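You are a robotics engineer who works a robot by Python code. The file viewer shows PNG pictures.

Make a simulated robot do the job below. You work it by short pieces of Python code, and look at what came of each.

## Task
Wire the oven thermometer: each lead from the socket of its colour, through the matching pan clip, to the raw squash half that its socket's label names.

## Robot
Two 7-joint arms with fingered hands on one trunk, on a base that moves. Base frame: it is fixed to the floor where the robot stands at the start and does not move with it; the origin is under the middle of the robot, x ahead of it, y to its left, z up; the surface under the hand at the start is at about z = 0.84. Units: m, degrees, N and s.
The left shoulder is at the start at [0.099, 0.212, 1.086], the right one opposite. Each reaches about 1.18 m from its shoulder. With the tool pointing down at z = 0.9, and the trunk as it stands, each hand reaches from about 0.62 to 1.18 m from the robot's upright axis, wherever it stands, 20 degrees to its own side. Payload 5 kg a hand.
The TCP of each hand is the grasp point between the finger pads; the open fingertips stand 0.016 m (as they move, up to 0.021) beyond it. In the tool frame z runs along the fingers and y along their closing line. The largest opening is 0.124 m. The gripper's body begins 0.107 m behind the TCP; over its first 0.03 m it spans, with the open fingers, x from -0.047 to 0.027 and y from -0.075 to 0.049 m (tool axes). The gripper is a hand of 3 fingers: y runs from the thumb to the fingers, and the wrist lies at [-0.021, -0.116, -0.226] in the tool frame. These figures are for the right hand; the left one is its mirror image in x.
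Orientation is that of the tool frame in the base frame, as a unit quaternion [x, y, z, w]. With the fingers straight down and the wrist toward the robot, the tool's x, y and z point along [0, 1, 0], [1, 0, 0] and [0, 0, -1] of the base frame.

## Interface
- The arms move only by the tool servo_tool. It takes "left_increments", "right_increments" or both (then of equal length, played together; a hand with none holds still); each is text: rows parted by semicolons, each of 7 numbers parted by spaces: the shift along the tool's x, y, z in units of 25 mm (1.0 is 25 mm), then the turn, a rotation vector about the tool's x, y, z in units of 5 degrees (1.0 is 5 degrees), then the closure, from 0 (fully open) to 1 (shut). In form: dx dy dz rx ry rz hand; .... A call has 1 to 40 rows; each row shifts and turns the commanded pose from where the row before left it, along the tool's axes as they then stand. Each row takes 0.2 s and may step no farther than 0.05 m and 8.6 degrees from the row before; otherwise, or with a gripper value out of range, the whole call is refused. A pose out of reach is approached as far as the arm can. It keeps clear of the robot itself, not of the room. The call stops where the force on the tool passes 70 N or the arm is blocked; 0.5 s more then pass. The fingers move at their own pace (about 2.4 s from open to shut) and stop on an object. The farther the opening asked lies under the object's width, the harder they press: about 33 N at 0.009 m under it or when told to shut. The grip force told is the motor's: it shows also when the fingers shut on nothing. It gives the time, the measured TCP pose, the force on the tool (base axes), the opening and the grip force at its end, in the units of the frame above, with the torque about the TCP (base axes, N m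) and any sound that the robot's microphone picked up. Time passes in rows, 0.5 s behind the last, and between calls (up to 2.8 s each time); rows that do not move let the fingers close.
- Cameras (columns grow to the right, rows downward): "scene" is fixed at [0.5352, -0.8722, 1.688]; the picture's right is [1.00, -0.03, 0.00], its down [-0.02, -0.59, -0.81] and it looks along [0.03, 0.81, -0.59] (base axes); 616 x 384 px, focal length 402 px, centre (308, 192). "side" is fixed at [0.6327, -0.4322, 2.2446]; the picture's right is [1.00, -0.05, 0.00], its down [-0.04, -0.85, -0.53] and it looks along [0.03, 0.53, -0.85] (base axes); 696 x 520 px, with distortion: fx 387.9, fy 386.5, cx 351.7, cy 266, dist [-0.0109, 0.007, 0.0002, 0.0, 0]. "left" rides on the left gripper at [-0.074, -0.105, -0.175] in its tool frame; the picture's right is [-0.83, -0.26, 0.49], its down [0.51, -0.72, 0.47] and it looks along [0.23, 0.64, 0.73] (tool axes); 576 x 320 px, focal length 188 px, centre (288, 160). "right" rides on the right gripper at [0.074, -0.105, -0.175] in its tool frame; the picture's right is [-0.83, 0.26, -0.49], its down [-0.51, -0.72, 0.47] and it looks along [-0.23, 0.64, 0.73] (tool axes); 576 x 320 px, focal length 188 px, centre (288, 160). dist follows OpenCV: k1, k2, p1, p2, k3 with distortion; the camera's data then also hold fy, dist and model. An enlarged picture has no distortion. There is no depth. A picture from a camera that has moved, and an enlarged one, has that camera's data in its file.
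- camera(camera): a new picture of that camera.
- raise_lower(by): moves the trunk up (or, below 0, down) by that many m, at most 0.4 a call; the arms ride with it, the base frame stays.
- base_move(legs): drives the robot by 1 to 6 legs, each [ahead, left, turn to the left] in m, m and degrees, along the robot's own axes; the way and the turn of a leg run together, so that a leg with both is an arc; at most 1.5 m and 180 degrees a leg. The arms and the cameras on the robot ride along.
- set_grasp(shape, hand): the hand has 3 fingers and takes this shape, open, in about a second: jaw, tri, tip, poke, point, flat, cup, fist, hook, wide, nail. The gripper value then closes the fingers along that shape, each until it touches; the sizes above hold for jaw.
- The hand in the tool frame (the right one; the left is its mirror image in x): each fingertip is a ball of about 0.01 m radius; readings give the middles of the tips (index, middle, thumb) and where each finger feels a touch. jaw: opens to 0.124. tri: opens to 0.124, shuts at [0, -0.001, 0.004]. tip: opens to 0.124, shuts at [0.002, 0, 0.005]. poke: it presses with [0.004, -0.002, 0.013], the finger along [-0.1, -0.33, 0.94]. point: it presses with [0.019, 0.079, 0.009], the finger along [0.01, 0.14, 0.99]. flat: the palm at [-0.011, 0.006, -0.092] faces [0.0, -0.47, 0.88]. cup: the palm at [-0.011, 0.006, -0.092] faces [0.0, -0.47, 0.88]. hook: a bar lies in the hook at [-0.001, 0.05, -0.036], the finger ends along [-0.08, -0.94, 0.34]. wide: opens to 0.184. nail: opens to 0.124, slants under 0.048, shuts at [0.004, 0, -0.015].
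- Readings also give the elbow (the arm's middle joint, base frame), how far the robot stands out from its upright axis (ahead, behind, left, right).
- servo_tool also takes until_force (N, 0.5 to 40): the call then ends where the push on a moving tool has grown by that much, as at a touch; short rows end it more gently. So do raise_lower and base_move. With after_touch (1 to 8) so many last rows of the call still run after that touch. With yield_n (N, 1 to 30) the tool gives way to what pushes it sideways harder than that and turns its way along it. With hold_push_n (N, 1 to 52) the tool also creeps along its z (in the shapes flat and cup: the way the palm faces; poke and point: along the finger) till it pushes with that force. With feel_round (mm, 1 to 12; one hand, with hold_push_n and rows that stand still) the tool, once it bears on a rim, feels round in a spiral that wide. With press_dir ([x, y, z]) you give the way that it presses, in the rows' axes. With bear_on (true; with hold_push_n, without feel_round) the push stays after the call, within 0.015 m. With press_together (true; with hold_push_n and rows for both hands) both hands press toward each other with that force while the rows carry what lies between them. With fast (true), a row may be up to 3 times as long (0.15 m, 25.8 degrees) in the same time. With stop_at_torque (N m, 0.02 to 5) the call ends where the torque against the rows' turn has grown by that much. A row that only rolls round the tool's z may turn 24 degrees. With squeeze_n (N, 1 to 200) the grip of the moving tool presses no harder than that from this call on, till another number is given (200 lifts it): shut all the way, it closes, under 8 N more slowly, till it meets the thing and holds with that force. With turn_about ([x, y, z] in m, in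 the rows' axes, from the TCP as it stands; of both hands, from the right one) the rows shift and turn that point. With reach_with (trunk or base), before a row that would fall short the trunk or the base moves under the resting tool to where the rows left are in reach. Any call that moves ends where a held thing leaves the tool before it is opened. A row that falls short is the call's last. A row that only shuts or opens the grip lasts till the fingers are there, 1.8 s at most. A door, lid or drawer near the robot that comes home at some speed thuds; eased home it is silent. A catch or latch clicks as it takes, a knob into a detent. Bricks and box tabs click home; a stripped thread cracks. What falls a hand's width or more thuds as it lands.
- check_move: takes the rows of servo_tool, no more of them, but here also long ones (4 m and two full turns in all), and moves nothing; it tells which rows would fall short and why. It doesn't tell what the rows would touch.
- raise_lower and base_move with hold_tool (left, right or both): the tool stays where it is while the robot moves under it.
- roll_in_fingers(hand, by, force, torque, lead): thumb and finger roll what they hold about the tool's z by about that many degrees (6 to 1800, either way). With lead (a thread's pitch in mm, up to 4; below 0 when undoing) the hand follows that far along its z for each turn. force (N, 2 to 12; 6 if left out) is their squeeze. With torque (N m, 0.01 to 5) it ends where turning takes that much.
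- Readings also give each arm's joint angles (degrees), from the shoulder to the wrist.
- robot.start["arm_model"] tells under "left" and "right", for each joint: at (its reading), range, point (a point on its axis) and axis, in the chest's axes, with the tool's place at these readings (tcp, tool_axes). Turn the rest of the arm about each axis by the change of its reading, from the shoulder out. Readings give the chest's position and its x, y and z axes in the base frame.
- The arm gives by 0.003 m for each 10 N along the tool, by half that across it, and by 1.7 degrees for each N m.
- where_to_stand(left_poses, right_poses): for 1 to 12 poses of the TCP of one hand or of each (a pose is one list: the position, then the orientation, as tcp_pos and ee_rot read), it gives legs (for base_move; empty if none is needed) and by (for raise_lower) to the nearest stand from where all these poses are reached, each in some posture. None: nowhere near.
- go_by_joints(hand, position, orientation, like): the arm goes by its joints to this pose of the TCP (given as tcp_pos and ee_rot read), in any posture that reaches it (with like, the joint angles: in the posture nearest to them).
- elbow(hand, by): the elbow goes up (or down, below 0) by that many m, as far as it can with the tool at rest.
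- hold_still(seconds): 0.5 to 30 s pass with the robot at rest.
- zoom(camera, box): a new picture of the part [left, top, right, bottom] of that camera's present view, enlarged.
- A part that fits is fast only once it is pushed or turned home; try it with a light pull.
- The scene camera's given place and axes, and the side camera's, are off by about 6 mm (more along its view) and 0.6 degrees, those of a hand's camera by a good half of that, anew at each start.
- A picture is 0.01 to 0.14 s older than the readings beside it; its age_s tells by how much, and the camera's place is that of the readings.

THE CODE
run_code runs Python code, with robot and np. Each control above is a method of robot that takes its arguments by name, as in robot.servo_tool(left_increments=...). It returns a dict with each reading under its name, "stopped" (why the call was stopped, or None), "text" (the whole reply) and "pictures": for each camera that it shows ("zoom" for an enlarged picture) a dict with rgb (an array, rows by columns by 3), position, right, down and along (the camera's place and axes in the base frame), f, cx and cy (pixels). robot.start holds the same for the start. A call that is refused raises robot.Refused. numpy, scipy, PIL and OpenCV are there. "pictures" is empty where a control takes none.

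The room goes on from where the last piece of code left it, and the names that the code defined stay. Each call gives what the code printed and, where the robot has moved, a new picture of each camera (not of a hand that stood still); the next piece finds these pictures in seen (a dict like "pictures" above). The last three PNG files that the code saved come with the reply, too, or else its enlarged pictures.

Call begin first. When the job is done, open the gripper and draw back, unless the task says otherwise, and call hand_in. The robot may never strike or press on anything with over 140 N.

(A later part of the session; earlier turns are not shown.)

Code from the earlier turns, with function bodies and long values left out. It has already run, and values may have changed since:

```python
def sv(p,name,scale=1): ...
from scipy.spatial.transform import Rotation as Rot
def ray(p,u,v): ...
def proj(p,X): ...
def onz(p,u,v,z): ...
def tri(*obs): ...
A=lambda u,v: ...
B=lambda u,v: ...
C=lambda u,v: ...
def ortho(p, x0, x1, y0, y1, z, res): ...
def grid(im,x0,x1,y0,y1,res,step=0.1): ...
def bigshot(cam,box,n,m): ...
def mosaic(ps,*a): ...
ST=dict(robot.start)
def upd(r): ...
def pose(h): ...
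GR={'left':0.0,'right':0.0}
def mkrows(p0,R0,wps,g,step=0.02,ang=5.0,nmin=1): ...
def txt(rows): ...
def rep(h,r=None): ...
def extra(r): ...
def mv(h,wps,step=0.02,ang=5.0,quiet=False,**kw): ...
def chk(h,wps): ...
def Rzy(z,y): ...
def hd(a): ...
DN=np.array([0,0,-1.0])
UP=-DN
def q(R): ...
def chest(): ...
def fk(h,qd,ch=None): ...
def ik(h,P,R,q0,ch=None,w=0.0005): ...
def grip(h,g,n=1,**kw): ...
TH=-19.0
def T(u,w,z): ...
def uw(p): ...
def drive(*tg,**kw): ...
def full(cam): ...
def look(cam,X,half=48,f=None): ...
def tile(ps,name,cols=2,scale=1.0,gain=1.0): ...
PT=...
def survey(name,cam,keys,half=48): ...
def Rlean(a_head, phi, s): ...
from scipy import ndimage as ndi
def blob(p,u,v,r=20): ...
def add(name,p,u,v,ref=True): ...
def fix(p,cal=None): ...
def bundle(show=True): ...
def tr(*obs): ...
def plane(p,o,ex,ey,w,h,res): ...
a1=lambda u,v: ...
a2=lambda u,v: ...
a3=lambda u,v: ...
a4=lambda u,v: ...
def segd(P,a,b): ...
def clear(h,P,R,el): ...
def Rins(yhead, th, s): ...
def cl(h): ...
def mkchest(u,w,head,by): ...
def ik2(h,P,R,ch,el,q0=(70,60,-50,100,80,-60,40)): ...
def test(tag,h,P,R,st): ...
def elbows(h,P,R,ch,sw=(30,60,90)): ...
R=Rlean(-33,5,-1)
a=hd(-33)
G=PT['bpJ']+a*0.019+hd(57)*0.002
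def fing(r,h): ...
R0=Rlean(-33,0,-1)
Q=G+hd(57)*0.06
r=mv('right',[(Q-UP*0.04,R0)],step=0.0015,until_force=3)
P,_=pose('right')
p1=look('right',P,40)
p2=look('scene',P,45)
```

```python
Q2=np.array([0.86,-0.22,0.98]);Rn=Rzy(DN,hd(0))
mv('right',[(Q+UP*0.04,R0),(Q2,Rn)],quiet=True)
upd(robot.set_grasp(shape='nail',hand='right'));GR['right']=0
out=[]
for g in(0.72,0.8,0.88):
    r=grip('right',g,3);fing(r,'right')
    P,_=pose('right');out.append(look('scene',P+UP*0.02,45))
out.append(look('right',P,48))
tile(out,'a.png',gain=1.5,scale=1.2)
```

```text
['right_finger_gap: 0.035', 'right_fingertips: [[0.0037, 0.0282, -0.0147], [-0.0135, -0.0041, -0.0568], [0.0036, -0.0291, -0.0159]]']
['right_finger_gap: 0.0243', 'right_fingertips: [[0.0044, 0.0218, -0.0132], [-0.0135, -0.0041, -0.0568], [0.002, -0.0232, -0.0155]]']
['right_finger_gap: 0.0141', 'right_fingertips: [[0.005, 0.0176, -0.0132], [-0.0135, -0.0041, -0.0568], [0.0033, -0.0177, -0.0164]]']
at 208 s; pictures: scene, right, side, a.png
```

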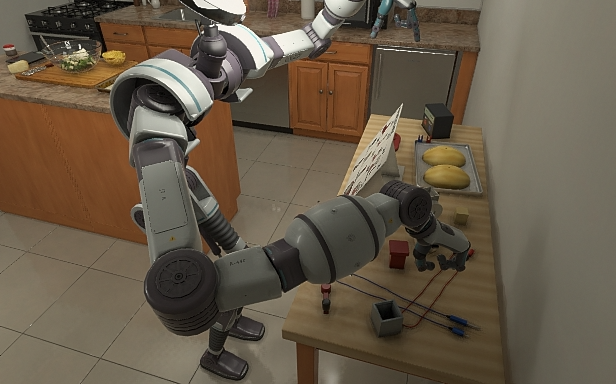

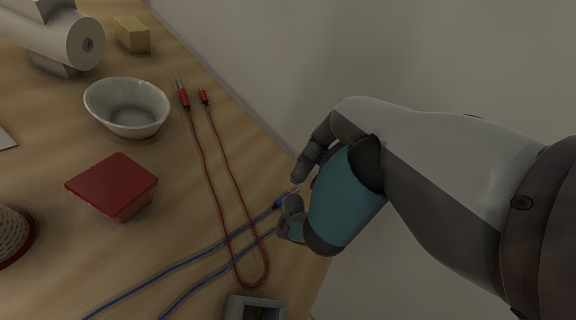

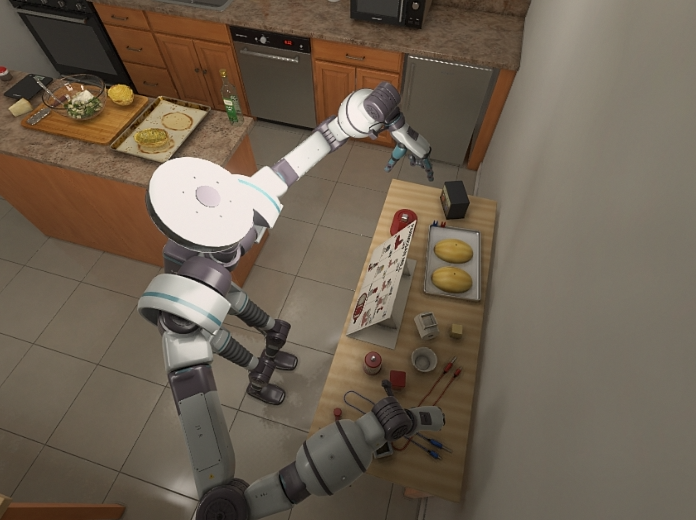

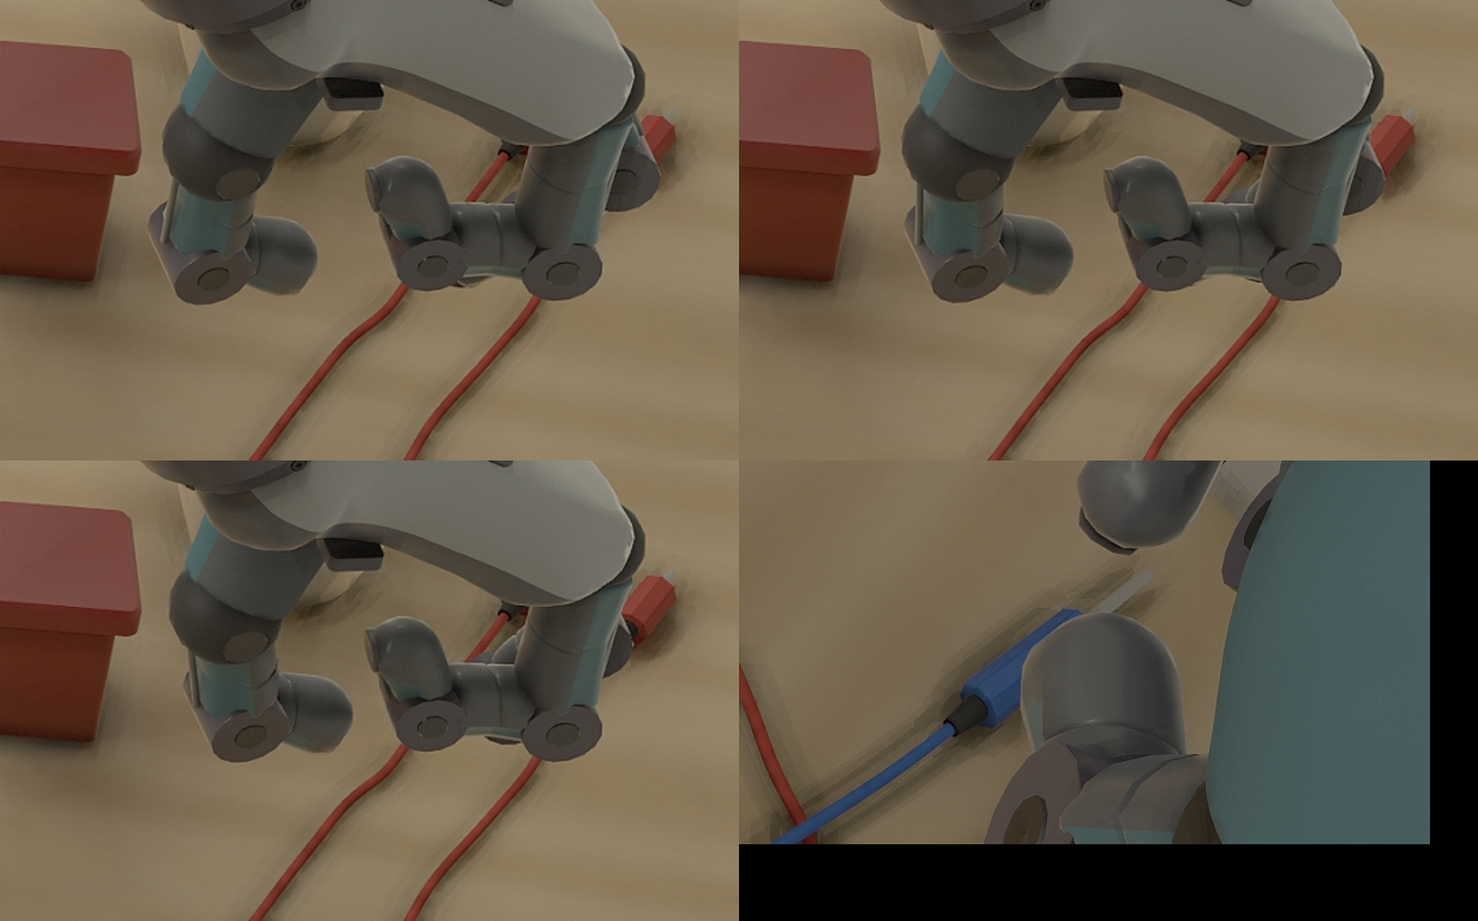

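```python
upd(robot.set_grasp(shape='tip',hand='right'));GR['right']=0
grip('right',0.81,2)
R=Rlean(-30,0,-1)
mv('right',[(PT['bp']+UP*0.08,R)])
def top(p,c,z=0.847,w=0.16,res=0.00025):
    im=plane(fix(p),[c[0],c[1],z],[0,-1,0],[1,0,0],w,w,res)
    im=(255*(im/255.)**(1/1.4)).astype(np.uint8)
    return im,(lambda u,v:np.array([c[0]+w/2-v*res,c[1]+w/2-u*res,z]))
p1=look('right',PT['bp'],60);p2=look('scene',PT['bp'],45)
i1,f1=top(p1,PT['bp']);i2,f2=top(p2,PT['bp'])
tile([i1,i2],'a.png')
```

```text
right joints allow a turn about the tool's z of: [220.0, -110.0]
right p [ 0.925  -0.2637  0.9261] z [-0.003  0.005 -1.   ] y [0.504 0.864 0.003] F [0.1, 0.0, -0.3] gap 0.0222 gf 0.0 elbow [0.4426, -0.361, 1.1381] q [88.8, 40.8, -61.7, 67.4, 100.8, -74.0, -60.9]
at 218 s; pictures: scene, right, side, a.png
```

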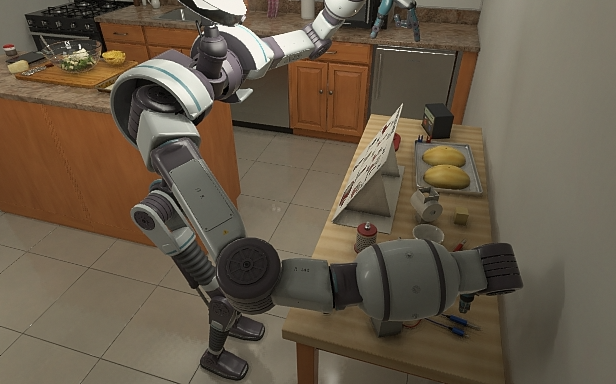

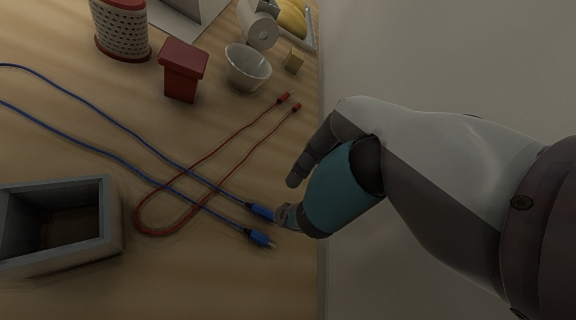

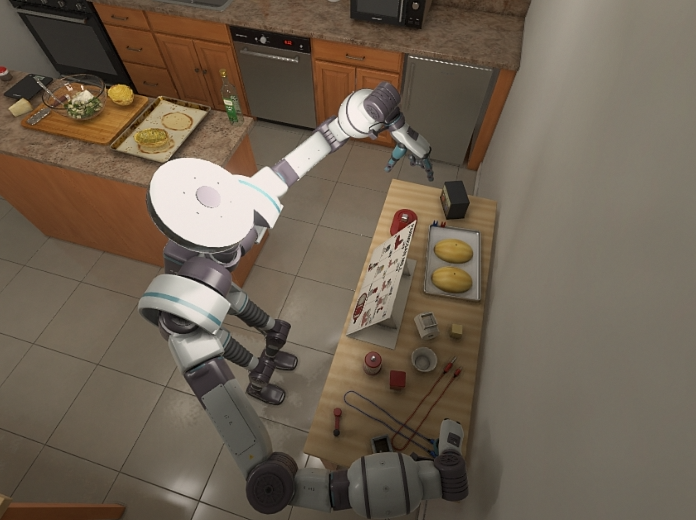

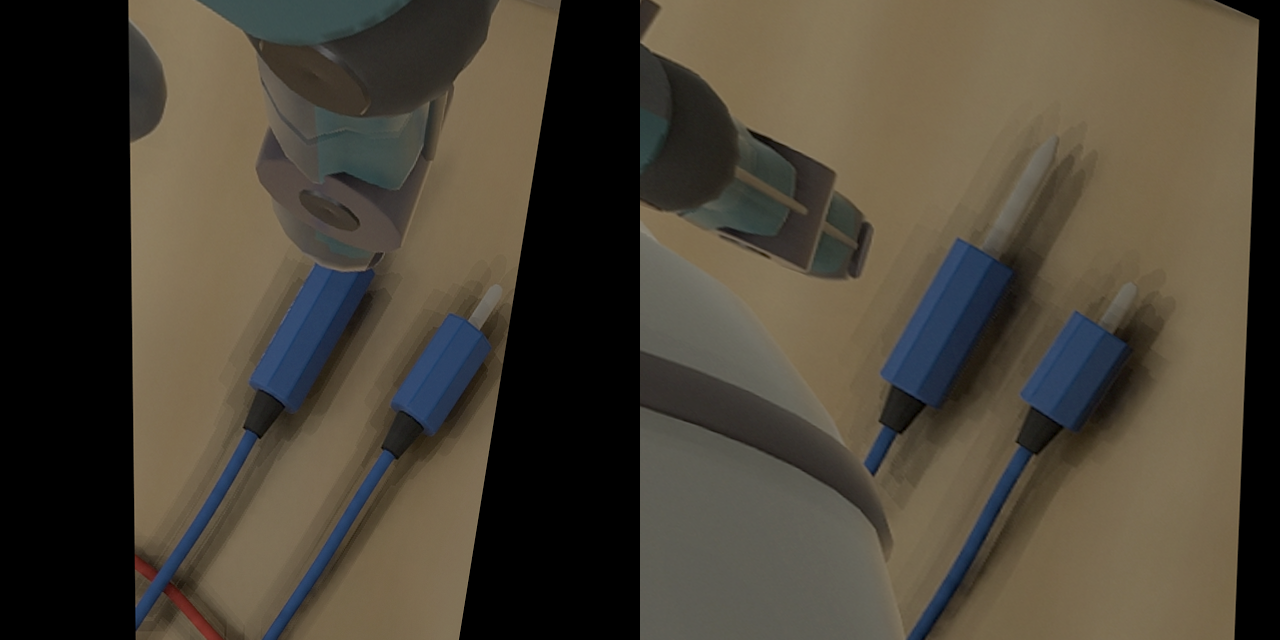

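```python
J=f2(251,431);Tp=f2(414,137);a=(Tp-J)/np.linalg.norm(Tp-J);ah=np.degrees(np.arctan2(a[1],a[0]));print(J,ah)
R=Rlean(ah,0,-1)
G=J+a*0.019+hd(ah+90)*0.0025;G[2]=0.856
mv('right',[(G+UP*0.03,R),(G+UP*0.012,R)],quiet=True)
r=mv('right',[(G-UP*0.008,R)],step=0.0015,until_force=3)
r=grip('right',1.0,5,squeeze_n=10,hold_push_n=4);extra(r);rep('right',r);fing(r,'right')
P,_=pose('right')
p1=look('right',P,40);p2=look('scene',P,45)
tile([p1,p2],'a.png',gain=1.4,scale=1.3)
```

```text
[ 0.8982 -0.2467  0.847 ] -29.004940043749084
right joints allow a turn about the tool's z of: [220.0, -110.0] | stopped in row 12 (right hand): the force on the tool changed by as much as was asked; the commanded pose now lies on the row's line, as far along as the tool got
right p [ 0.9159 -0.2532  0.857 ] z [ 0.001 -0.002 -1.   ] y [ 0.486  0.874 -0.001] F [0.0, -0.6, 1.2] gap 0.0222 gf 0.2 elbow [0.437, -0.3552, 1.1104] q [84.2, 40.2, -62.8, 67.0, 99.9, -69.7, -64.3]
STOPPED stopped in row 12 (right hand): the force on the tool changed by as much as was asked; the commanded pose now lies on the row's line, as far along as the tool got
right joints allow a turn about the tool's z of: [220.0, -110.0]
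right p [ 0.916  -0.2529  0.8569] z [ 0.001 -0.004 -1.   ] y [ 0.488  0.873 -0.003] F [-0.7, -1.1, 4.2] gap 0.0081 gf 4.6 elbow [0.437, -0.3552, 1.1104] q [84.2, 40.1, -62.8, 67.0, 99.8, -69.6, -64.3]
['right_finger_gap: 0.0081', 'right_fingertips: [[0.0026, 0.0134, 0.0049], [-0.0135, -0.0043, -0.0636], [0.0004, -0.0153, 0.0042]]', 'right_touch: [[0.0035, 0.0081, 0.0093], -, [-0.0002, -0.0078, 0.0068]]']
at 227 s; pictures: scene, right, side, a.png
```

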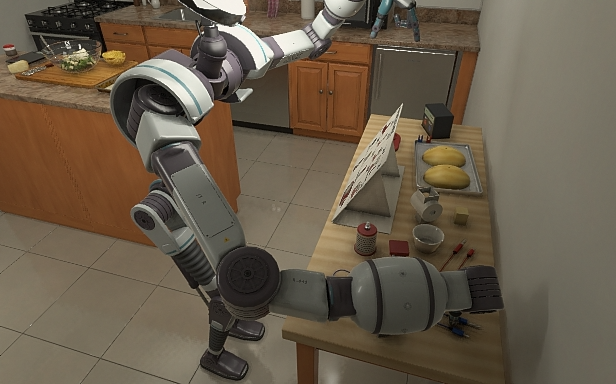

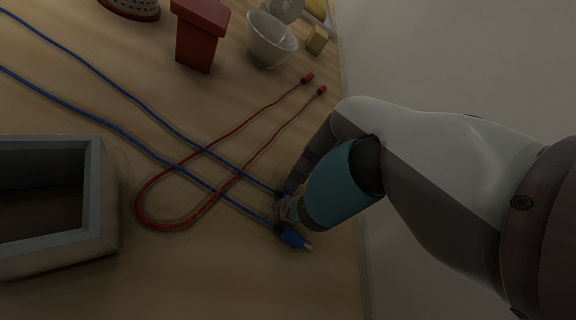

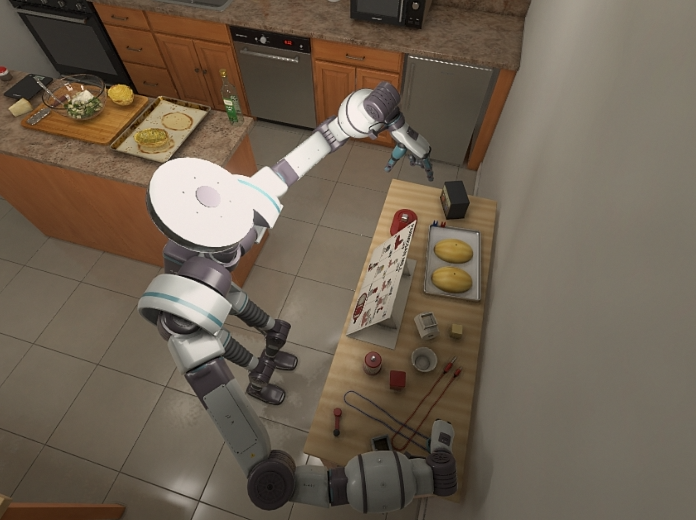

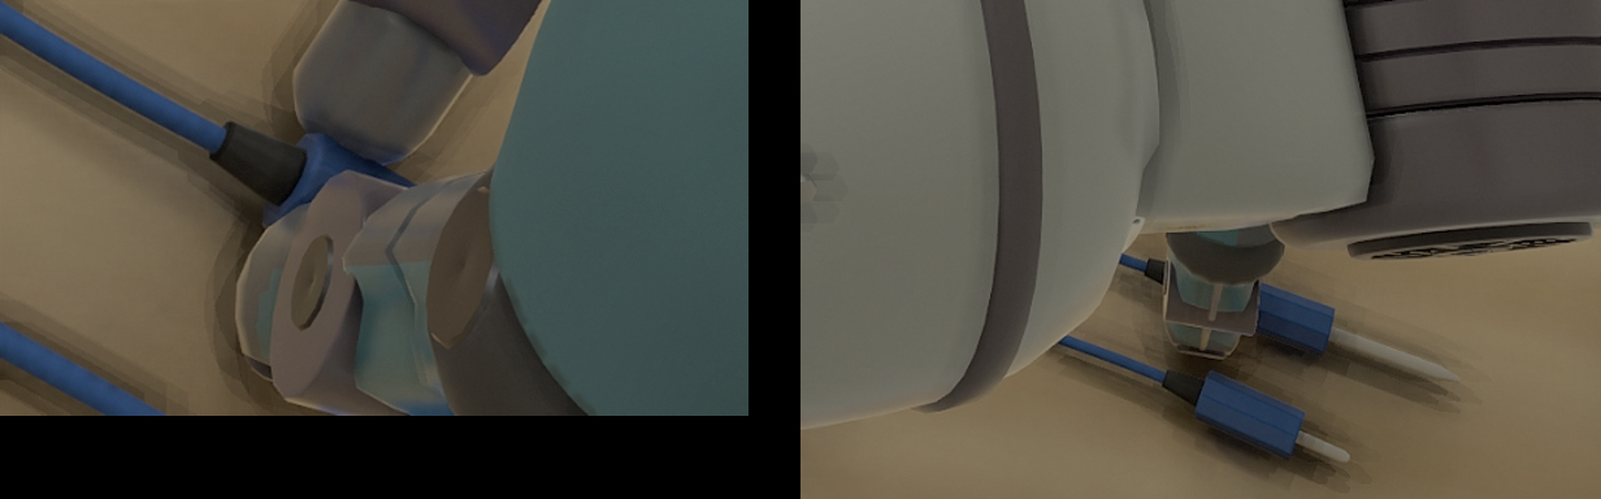

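```python
P,_=pose('right')
r=mv('right',[(P+UP*0.0008+hd(ah+90)*0.038,R)],step=0.005);fing(r,'right')
grip('right',0.8,3)
P,_=pose('right')
mv('right',[(P+UP*0.07,R)],step=0.01,quiet=True)
upd(robot.set_grasp(shape='nail',hand='right'));GR['right']=0
r=grip('right',0.79,3);fing(r,'right')
c=P.copy()
p1=look('right',c,60);p2=look('scene',c,45)
i1,f1=top(p1,c);i2,f2=top(p2,c)
tile([i1,i2],'a.png')
```

```text
right joints allow a turn about the tool's z of: [220.0, -110.0]
right p [ 0.9352 -0.2198  0.8581] z [ 0.001  0.004 -1.   ] y [0.486 0.874 0.004] F [-0.5, -0.1, 2.8] gap 0.0064 gf 5.1 elbow [0.454, -0.3409, 1.1083] q [84.6, 37.3, -62.8, 66.6, 98.3, -69.1, -62.0]
['right_finger_gap: 0.0064', 'right_fingertips: [[0.0026, 0.0134, 0.0049], [-0.0135, -0.0043, -0.0636], [0.001, -0.0134, 0.0025]]', 'right_touch: [[0.0036, 0.0059, 0.0098], -, [-0.0002, -0.0068, 0.0082]]']
['right_finger_gap: 0.0274', 'right_fingertips: [[0.0038, 0.0234, -0.0153], [-0.013, -0.005, -0.0569], [0.0029, -0.0239, -0.0167]]']
at 241 s; pictures: scene, right, side, a.png
```

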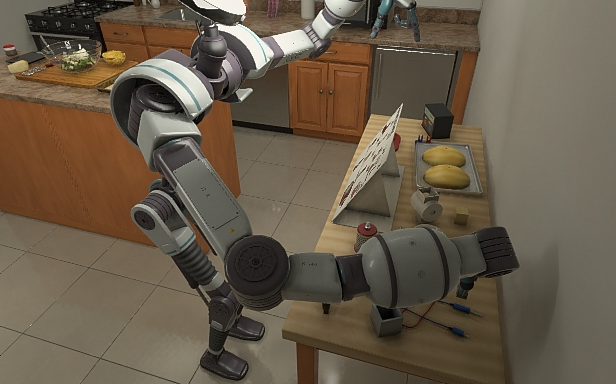

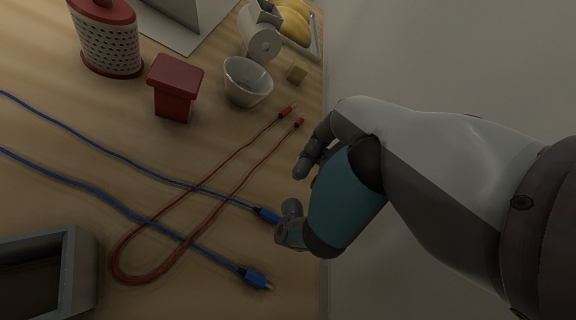

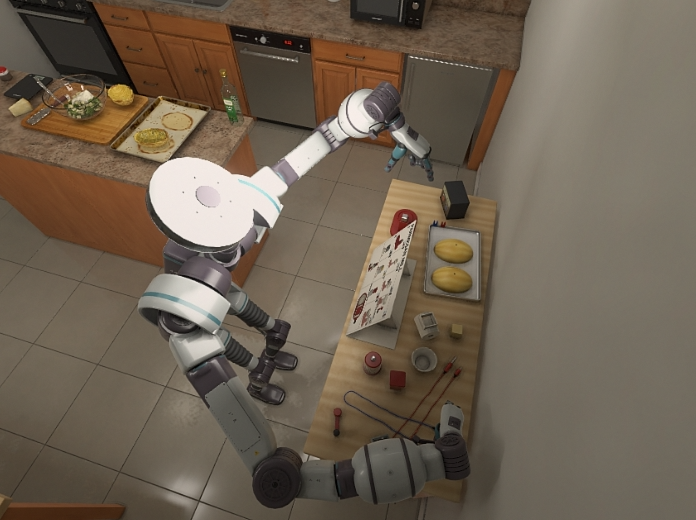

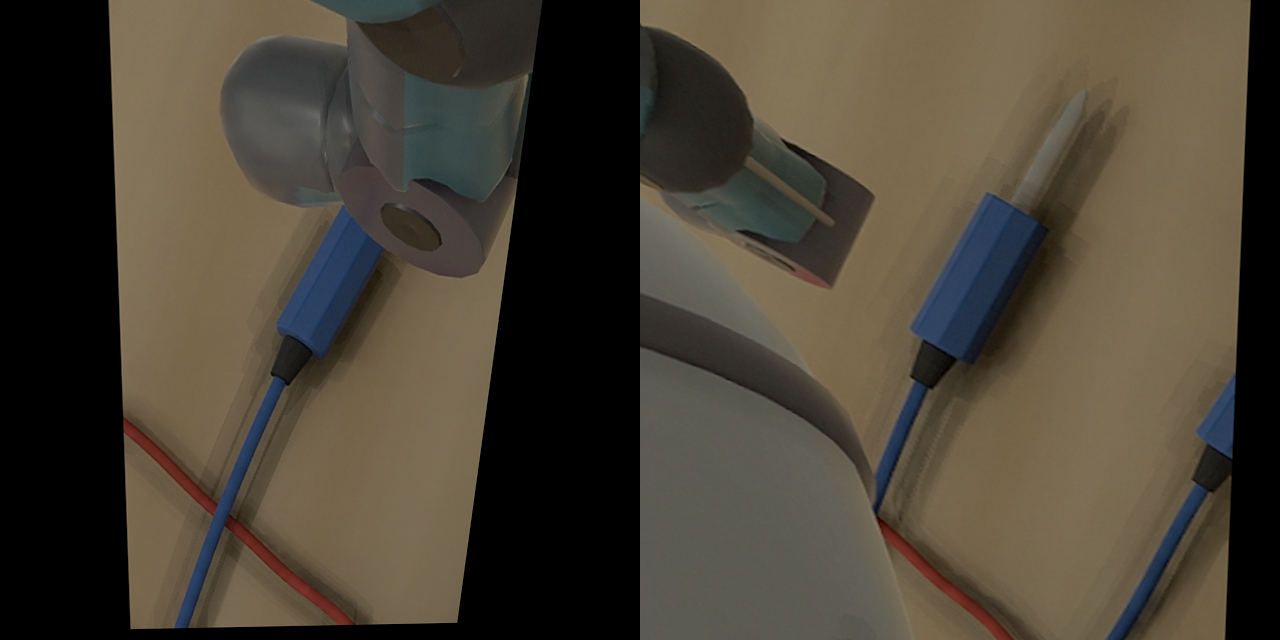

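```python
J=(f2(283,383)+f1(282,380))/2;Tp=f2(445,91);a=(Tp-J)/np.linalg.norm(Tp-J);ah=np.degrees(np.arctan2(a[1],a[0]));print(J,ah)
R=Rlean(ah,0,-1)
G=J+a*0.028-R@np.array([0.0035,-0.0003,0]);G[2]=0.840
mv('right',[(G+UP*0.04,R),(G+UP*0.012,R)],quiet=True)
r=mv('right',[(G-UP*0.012,R)],step=0.0015,until_force=3)
r=grip('right',1.0,6,squeeze_n=8,hold_push_n=3);extra(r);rep('right',r);fing(r,'right')
P,_=pose('right')
p0=look('right',P+UP*0.01,40)
r=mv('right',[(P+UP*0.024,R)],step=0.008);fing(r,'right')
P,_=pose('right')
p1=look('right',P+UP*0.01,40);p2=look('scene',P,45)
tile([p0,p1,p2],'a.png',gain=1.4,scale=1.3)
```

```text
[ 0.9199 -0.2107  0.847 ] -29.221792943238867
right joints allow a turn about the tool's z of: [240.0, -60.0] | stopped in row 15 (right hand): the force on the tool changed by as much as was asked; the commanded pose now lies on the row's line, as far along as the tool got
right p [ 0.9476 -0.2256  0.8354] z [ 0.002 -0.001 -1.   ] y [0.486 0.874 0.001] F [-0.2, 0.4, 2.2] gap 0.0264 gf 0.0 elbow [0.4677, -0.3308, 1.1008] q [84.6, 34.9, -62.9, 61.6, 98.3, -68.8, -65.2]
STOPPED stopped in row 15 (right hand): the force on the tool changed by as much as was asked; the commanded pose now lies on the row's line, as far along as the tool got
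right joints allow a turn about the tool's z of: [240.0, -60.0]
right p [ 0.9481 -0.2264  0.8338] z [ 0.002 -0.001 -1.   ] y [0.486 0.874 0.001] F [0.3, -1.0, 2.4] gap 0.0083 gf 7.9 elbow [0.4693, -0.328, 1.0977] q [84.5, 34.8, -62.8, 61.4, 98.2, -68.9, -65.3]
['right_finger_gap: 0.0083', 'right_fingertips: [[0.006, 0.0114, -0.0148], [-0.0123, -0.0029, -0.0714], [0.0022, -0.0172, -0.0176]]', 'right_touch: [[0.0059, 0.0061, -0.0135], -, [0.0026, -0.0081, -0.0151]]']
right joints allow a turn about the tool's z of: [230.0, -70.0]
right p [ 0.9482 -0.2263  0.8565] z [ 0.004 -0.001 -1.   ] y [0.486 0.874 0.001] F [-0.4, 0.3, -0.5] gap 0.0075 gf 7.7 elbow [0.4655, -0.3301, 1.1051] q [85.4, 35.6, -62.3, 63.2, 97.9, -70.1, -63.6]
['right_finger_gap: 0.0075', 'right_fingertips: [[0.006, 0.0114, -0.0148], [-0.0123, -0.0029, -0.0714], [0.003, -0.0161, -0.0174]]', 'right_touch: [[0.0028, 0.0044, -0.0095], -, [0.0031, -0.0077, -0.0122]]']
at 254 s; pictures: scene, right, side, a.png
```

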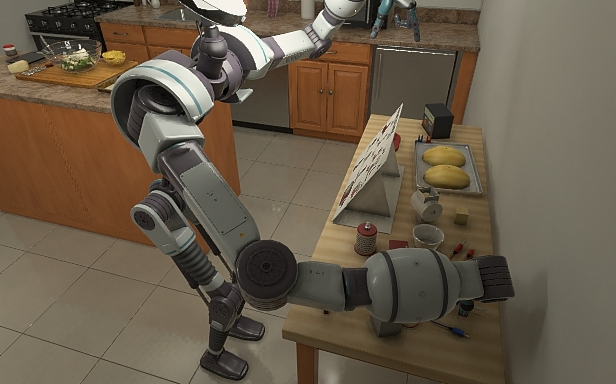

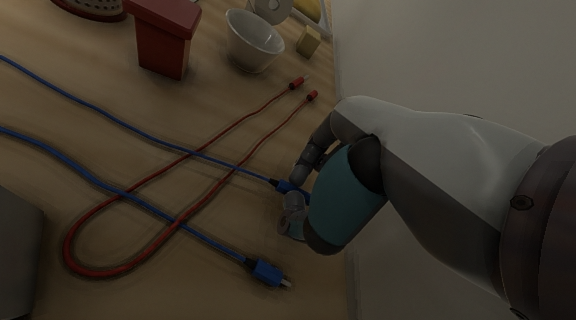

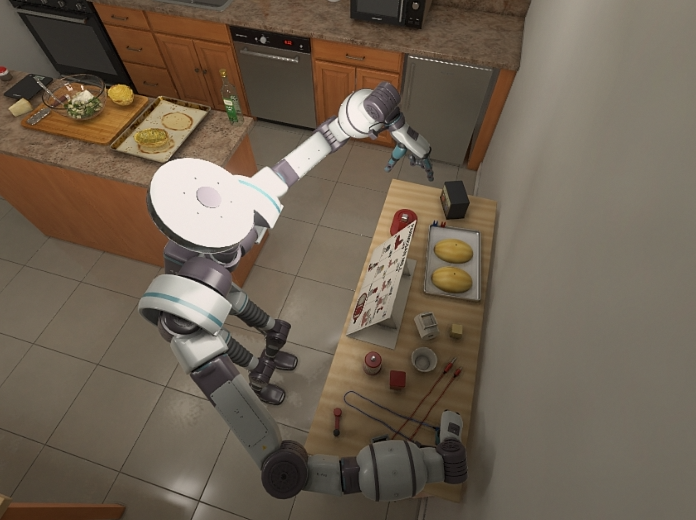

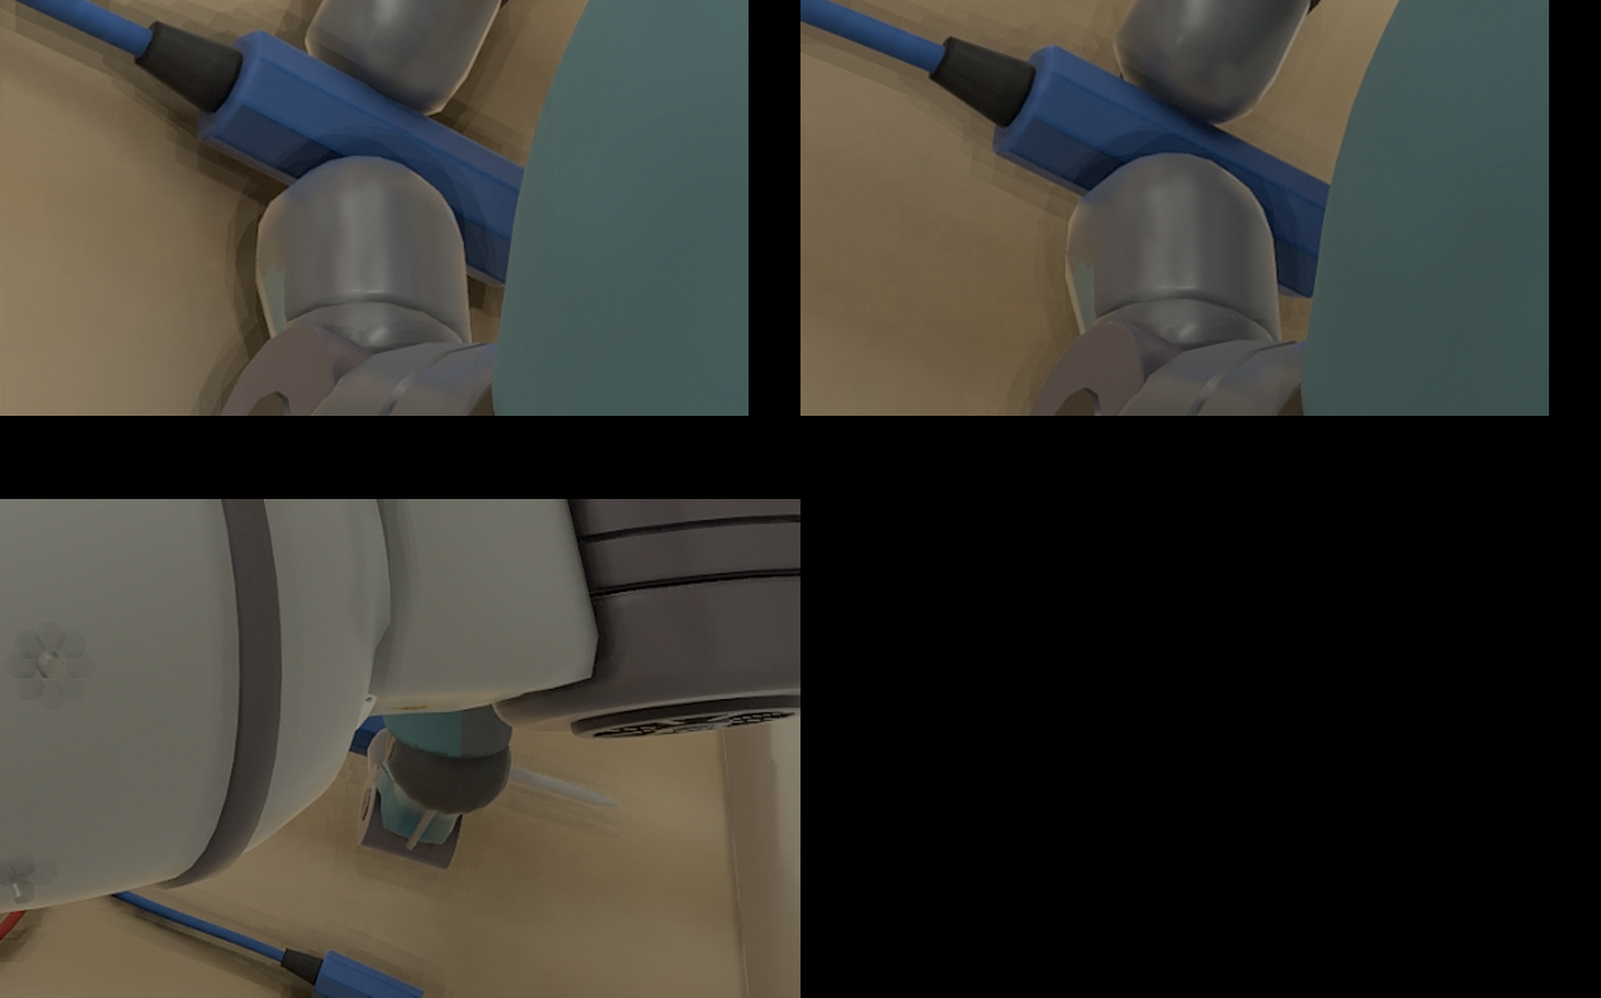

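```python
P,_=pose('right')
Rc=Rzy(DN,hd(20))
wp=[(P+UP*0.06-a*0.005,R),(np.array([0.84,-0.19,1.04]),R),(np.array([0.70,-0.14,1.15]),Rc)]
print(chk('right',wp+[(np.array([0.64,-0.11,1.35]),Rc)])['text'])
r=mv('right',wp,step=0.012,ang=3);fing(r,'right');cl('right')
p2=look('scene',[0.8,-0.2,0.86],120);p3=look('side',[0.8,-0.2,0.86],90)
tile([p2,p3],'a.png',gain=1.3)
```

```text
every row is in reach
right fingertips at the last pose, as now bent (base frame): [[0.652, -0.099, 1.367], [0.644, -0.122, 1.423], [0.626, -0.112, 1.369]]
right joints allow a turn about the tool's z of: [140.0, -200.0]
right p [ 0.7011 -0.1387  1.1535] z [-0.002  0.004 -1.   ] y [ 0.94   0.341 -0.001] F [-0.4, 0.3, 0.0] gap 0.0072 gf 7.0 elbow [0.2624, -0.4446, 1.2323] q [95.5, 66.8, -55.8, 128.0, 82.6, -73.7, 21.2]
['right_finger_gap: 0.0072', 'right_fingertips: [[0.006, 0.0114, -0.0148], [-0.0123, -0.0029, -0.0714], [0.003, -0.0161, -0.0174]]', 'right_touch: [[0.0015, 0.0038, -0.0089], -, [0.0019, -0.0078, -0.0119]]']
right card/wall clearance [0.22  0.315]
at 264 s; pictures: scene, right, side, a.png
```

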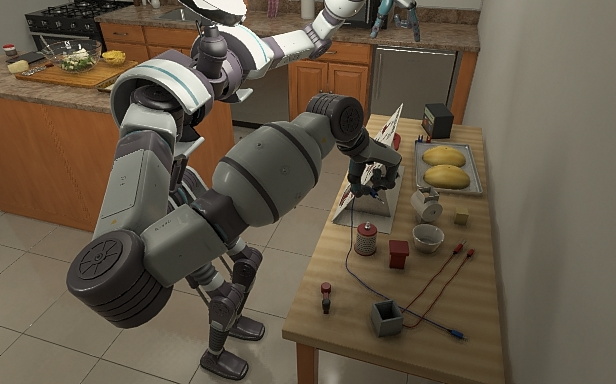

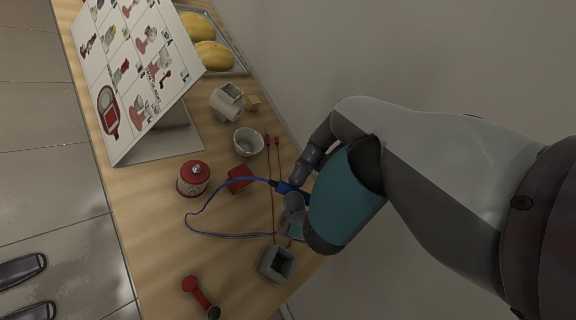

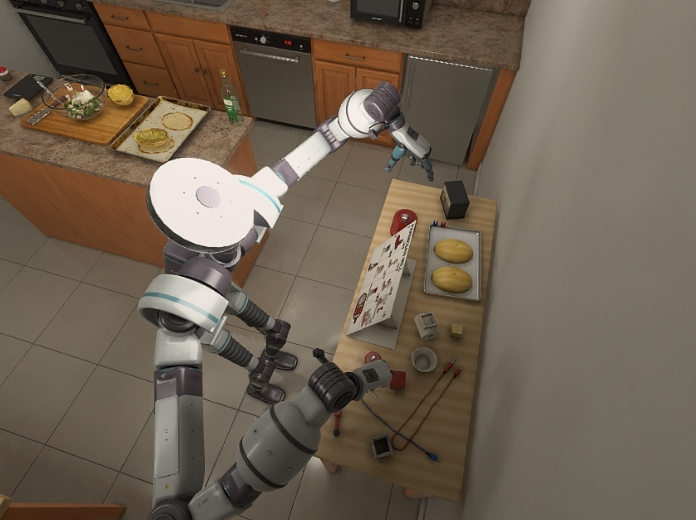

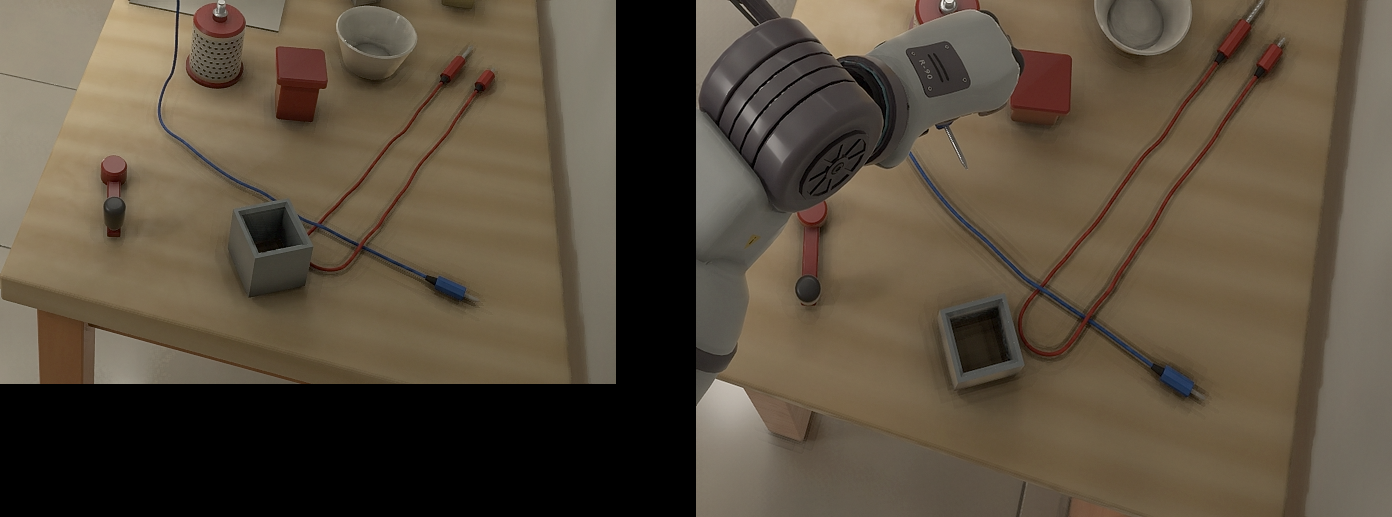

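```python
r=mv('right',[(np.array([0.60,-0.11,1.33]),Rc),(np.array([0.585,-0.11,1.42]),Rc)],step=0.01);fing(r,'right')
p2=look('scene',[0.8,-0.2,0.9],100)
r=mv('right',[(np.array([0.585,-0.11,1.48]),Rc)],step=0.008);fing(r,'right')
p3=look('scene',[0.8,-0.2,0.9],100)
tile([p2,p3],'a.png',gain=1.3)
```

```text
right joints allow a turn about the tool's z of: [80.0, -120.0]
right p [ 0.5853 -0.1086  1.4196] z [-0.003 -0.005 -1.   ] y [ 0.94   0.341 -0.005] F [0.9, 0.7, -1.3] gap 0.0066 gf 8.1 elbow [0.2969, -0.4432, 1.3496] q [123.0, 61.6, -44.6, 123.4, 108.0, -98.7, 30.4]
['right_finger_gap: 0.0066', 'right_fingertips: [[0.0053, 0.0116, -0.0149], [-0.0123, -0.0029, -0.0714], [0.0034, -0.0161, -0.0159]]', 'right_touch: [[0.0009, 0.0038, -0.0075], -, [0.0028, -0.0089, -0.0115]]']
right joints allow a turn about the tool's z of: [70.0, -110.0]
right p [ 0.5851 -0.1107  1.478 ] z [ 0.001  0.002 -1.   ] y [0.94  0.341 0.002] F [-0.3, 0.5, -0.5] gap 0.0066 gf 7.8 elbow [0.3251, -0.4276, 1.3782] q [128.1, 57.1, -43.8, 116.7, 109.4, -103.7, 30.6]
['right_finger_gap: 0.0066', 'right_fingertips: [[0.0053, 0.0116, -0.0149], [-0.0123, -0.0029, -0.0714], [0.0034, -0.0161, -0.0159]]', 'right_touch: [[0.0012, 0.0047, -0.0082], -, [0.0032, -0.0086, -0.0123]]']
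at 276 s; pictures: scene, right, side, a.png
```

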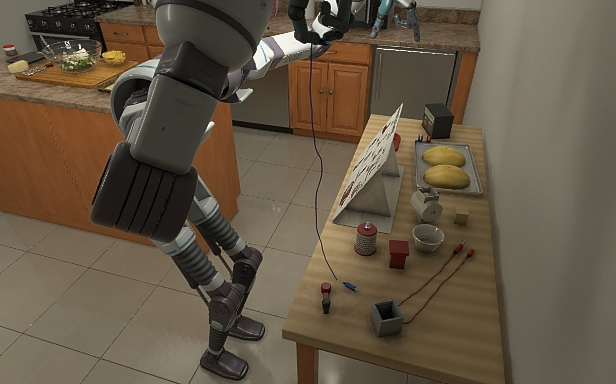

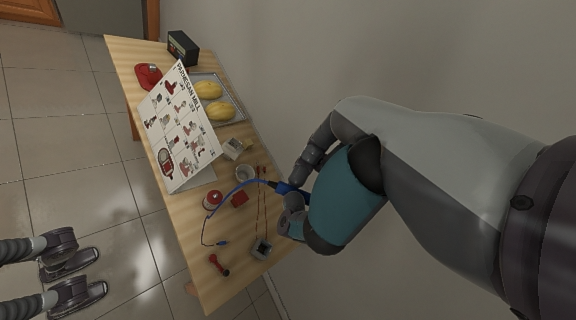

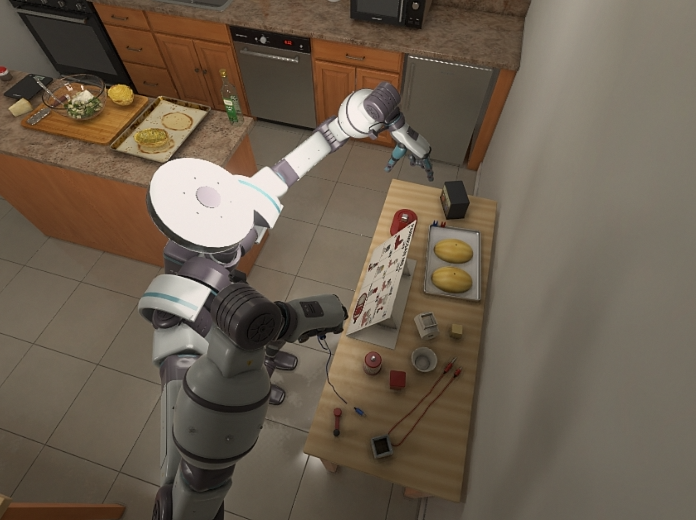

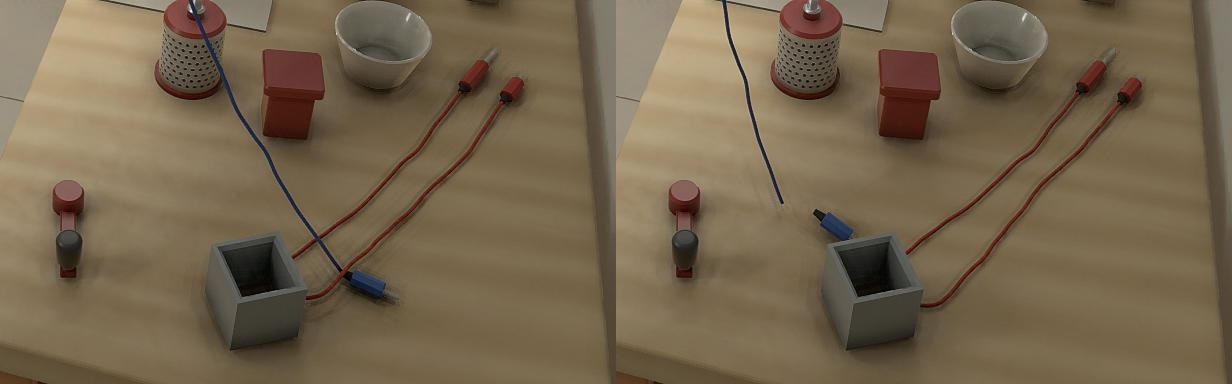

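```python
r=upd(robot.hold_still(seconds=3));extra(r)
p2=look('scene',[0.66,-0.14,0.87],60);p3=look('side',[0.66,-0.14,0.87],60)
print(p2['age_s'],p3['age_s'])
tile([p2,p3],'a.png',gain=1.3)
```

```text
0.077 0.07
at 282 s; pictures: scene, side, a.png
```

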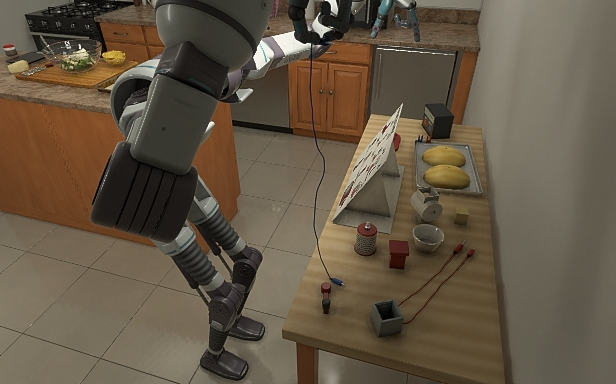

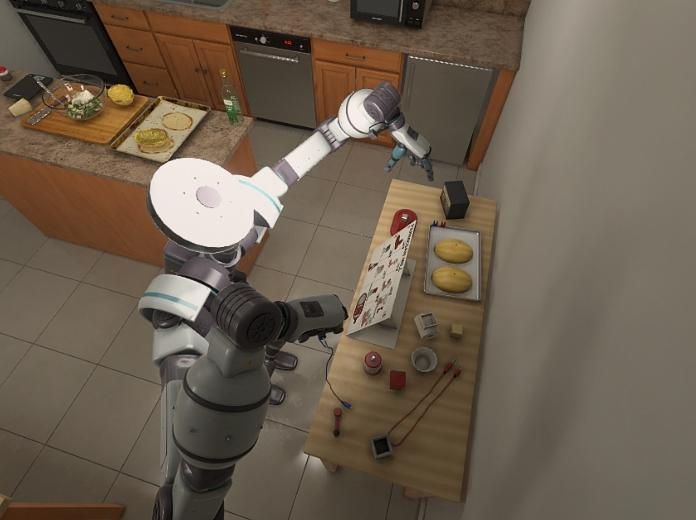

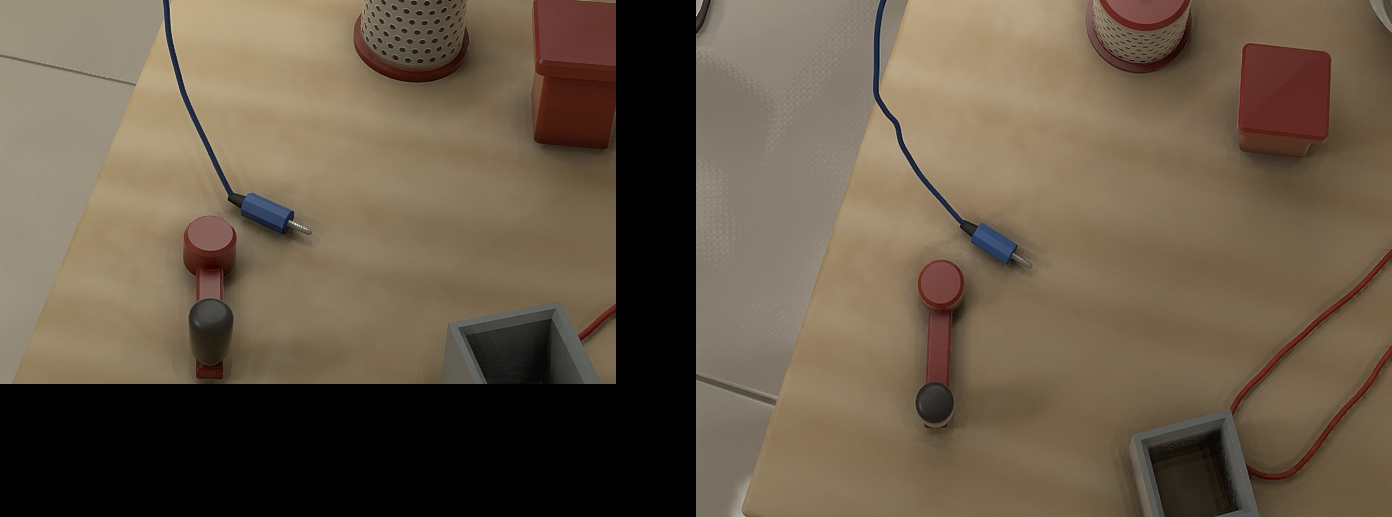

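```python
b=T(0.12,0.0,0);drive((b[0],b[1],TH),hold_tool='right')
rep('right');rep('left')
def tilt(R,ax,deg): return Rot.from_rotvec(np.array(ax,float)/np.linalg.norm(ax)*np.radians(deg)).as_matrix()@R
Rh=Rzy(DN*np.cos(np.radians(45))+hd(20)*np.sin(np.radians(45)),hd(20))
wp=[(np.array([0.62,-0.15,1.58]),Rzy(DN+hd(20)*0.4,hd(20))),(np.array([0.62,-0.16,1.72]),Rh)]
print(chk('right',wp)['text'])
r=mv('right',wp,step=0.008,ang=2);fing(r,'right')
upd(robot.hold_still(seconds=5))
```

```text
[0.0312, 0.1154, -19.1] None [0.651, 0.26, 0.76, 0.551]
right p [ 0.5837 -0.113   1.4793] z [ 0.001  0.002 -1.   ] y [0.939 0.343 0.002] F [-0.1, 0.7, -1.1] gap 0.0066 gf 8.1 elbow [0.3075, -0.4667, 1.4197] q [130.9, 34.4, -55.1, 103.1, 94.6, -98.4, 34.2]
left p [0.6957 0.3582 1.3349] z [-0.004 -0.001 -1.   ] y [ 0.942 -0.336 -0.004] F [0.6, -0.8, 0.1] gap 0.1161 gf 0.1 elbow [0.4494, 0.6772, 1.2369] q [82.8, 73.6, -11.8, 119.0, 82.1, -107.0, 32.5]
every row is in reach
right fingertips at the last pose, as now bent (base frame): [[0.615, -0.156, 1.737], [0.575, -0.191, 1.767], [0.598, -0.166, 1.719]]
right joints allow a turn about the tool's z of: [130.0, -140.0]
right p [ 0.6189 -0.1602  1.7206] z [ 0.662  0.244 -0.709] y [0.666 0.244 0.705] F [-0.1, 0.1, -0.6] gap 0.0066 gf 7.6 elbow [0.2804, -0.4818, 1.4317] q [132.9, 37.4, -41.8, 97.6, 78.2, -72.8, 27.8]
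['right_finger_gap: 0.0066', 'right_fingertips: [[0.0053, 0.0116, -0.0149], [-0.0123, -0.0029, -0.0714], [0.0034, -0.0161, -0.0159]]', 'right_touch: [[0.0011, 0.0038, -0.0082], -, [0.0028, -0.0087, -0.0121]]']
at 302 s; pictures: scene, right, left, side
```

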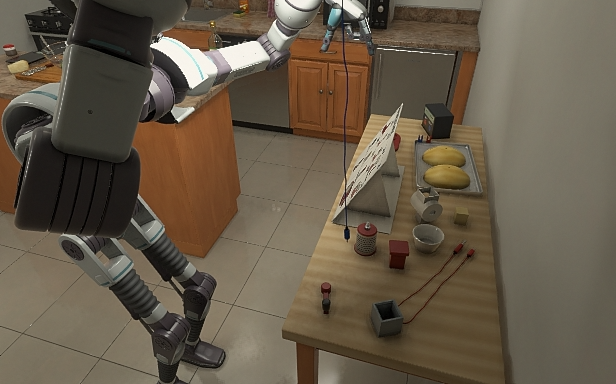

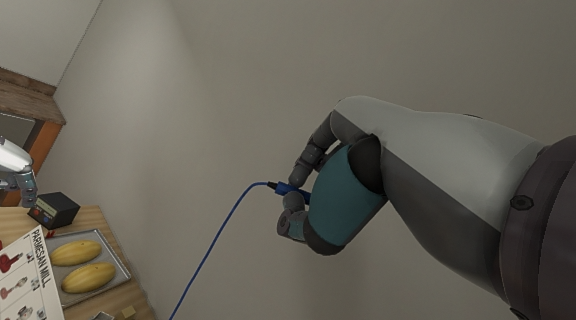

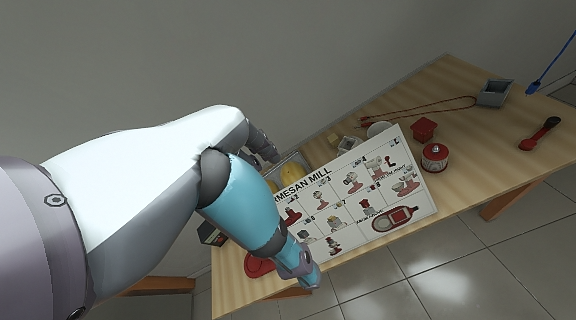

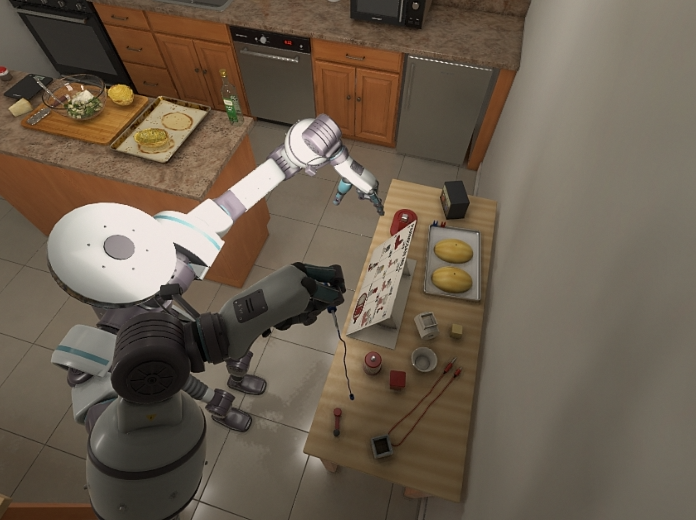

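```python
def cmask(p,col):
    im=np.asarray(p['rgb']).astype(float);r,g,b=im[...,0],im[...,1],im[...,2]
    return (b>r*1.35+4)&(b>g*1.18) if col=='b' else (r>g*1.9+4)&(r>b*1.9+4)
def handle(p,col,X,rad=0.0038):
    pf=fix(p);k=p['f']/((np.array(X)-pf['position'])@pf['along'])
    m=ndi.binary_closing(cmask(p,col),iterations=1);d=ndi.distance_transform_edt(m);core=d>rad*k
    lab,n=ndi.label(core)
    if n==0: return None
    uv=proj(pf,X);cs=np.array(ndi.center_of_mass(core,lab,range(1,n+1)))[:,::-1]
    i=np.argmin(np.linalg.norm(cs-uv,axis=1));mm=(ndi.distance_transform_edt(lab!=i+1)<=rad*k+1)&m
    yy,xx=np.nonzero(mm);return xx.mean(),yy.mean()
X=np.array([0.605,-0.12,1.03])
for i in range(6):
    upd(robot.hold_still(seconds=0.5))
    ps=[look(c,X,50) for c in('scene','side','left')]
    ob=[(p,*handle(p,'b',X)) for p in ps if handle(p,'b',X)]
    res=tr(*ob);print(ST['clock'],res,len(ob));X=res[0]
tile(ps,'a.png',gain=1.3)
```

```text
305.7 (array([ 0.6075, -0.1225,  1.0526]), array([32.6, 15.7, 20.3])) 3
307.9 (array([ 0.6124, -0.114 ,  1.0157]), array([27.1,  6.6, 33.7])) 3
310.0 (array([ 0.6041, -0.1099,  1.0468]), array([ 9. , 23.1, 18.3])) 3
312.2 (array([ 0.6135, -0.1207,  1.0358]), array([19.4, 21.5,  7.9])) 3
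314.4 (array([ 0.6094, -0.112 ,  1.0161]), array([24. ,  1.8, 23.6])) 3
316.6 (array([ 0.602 , -0.1102,  1.0444]), array([ 5.1, 12.3, 14.9])) 3
at 318 s; pictures: scene, side, a.png
```

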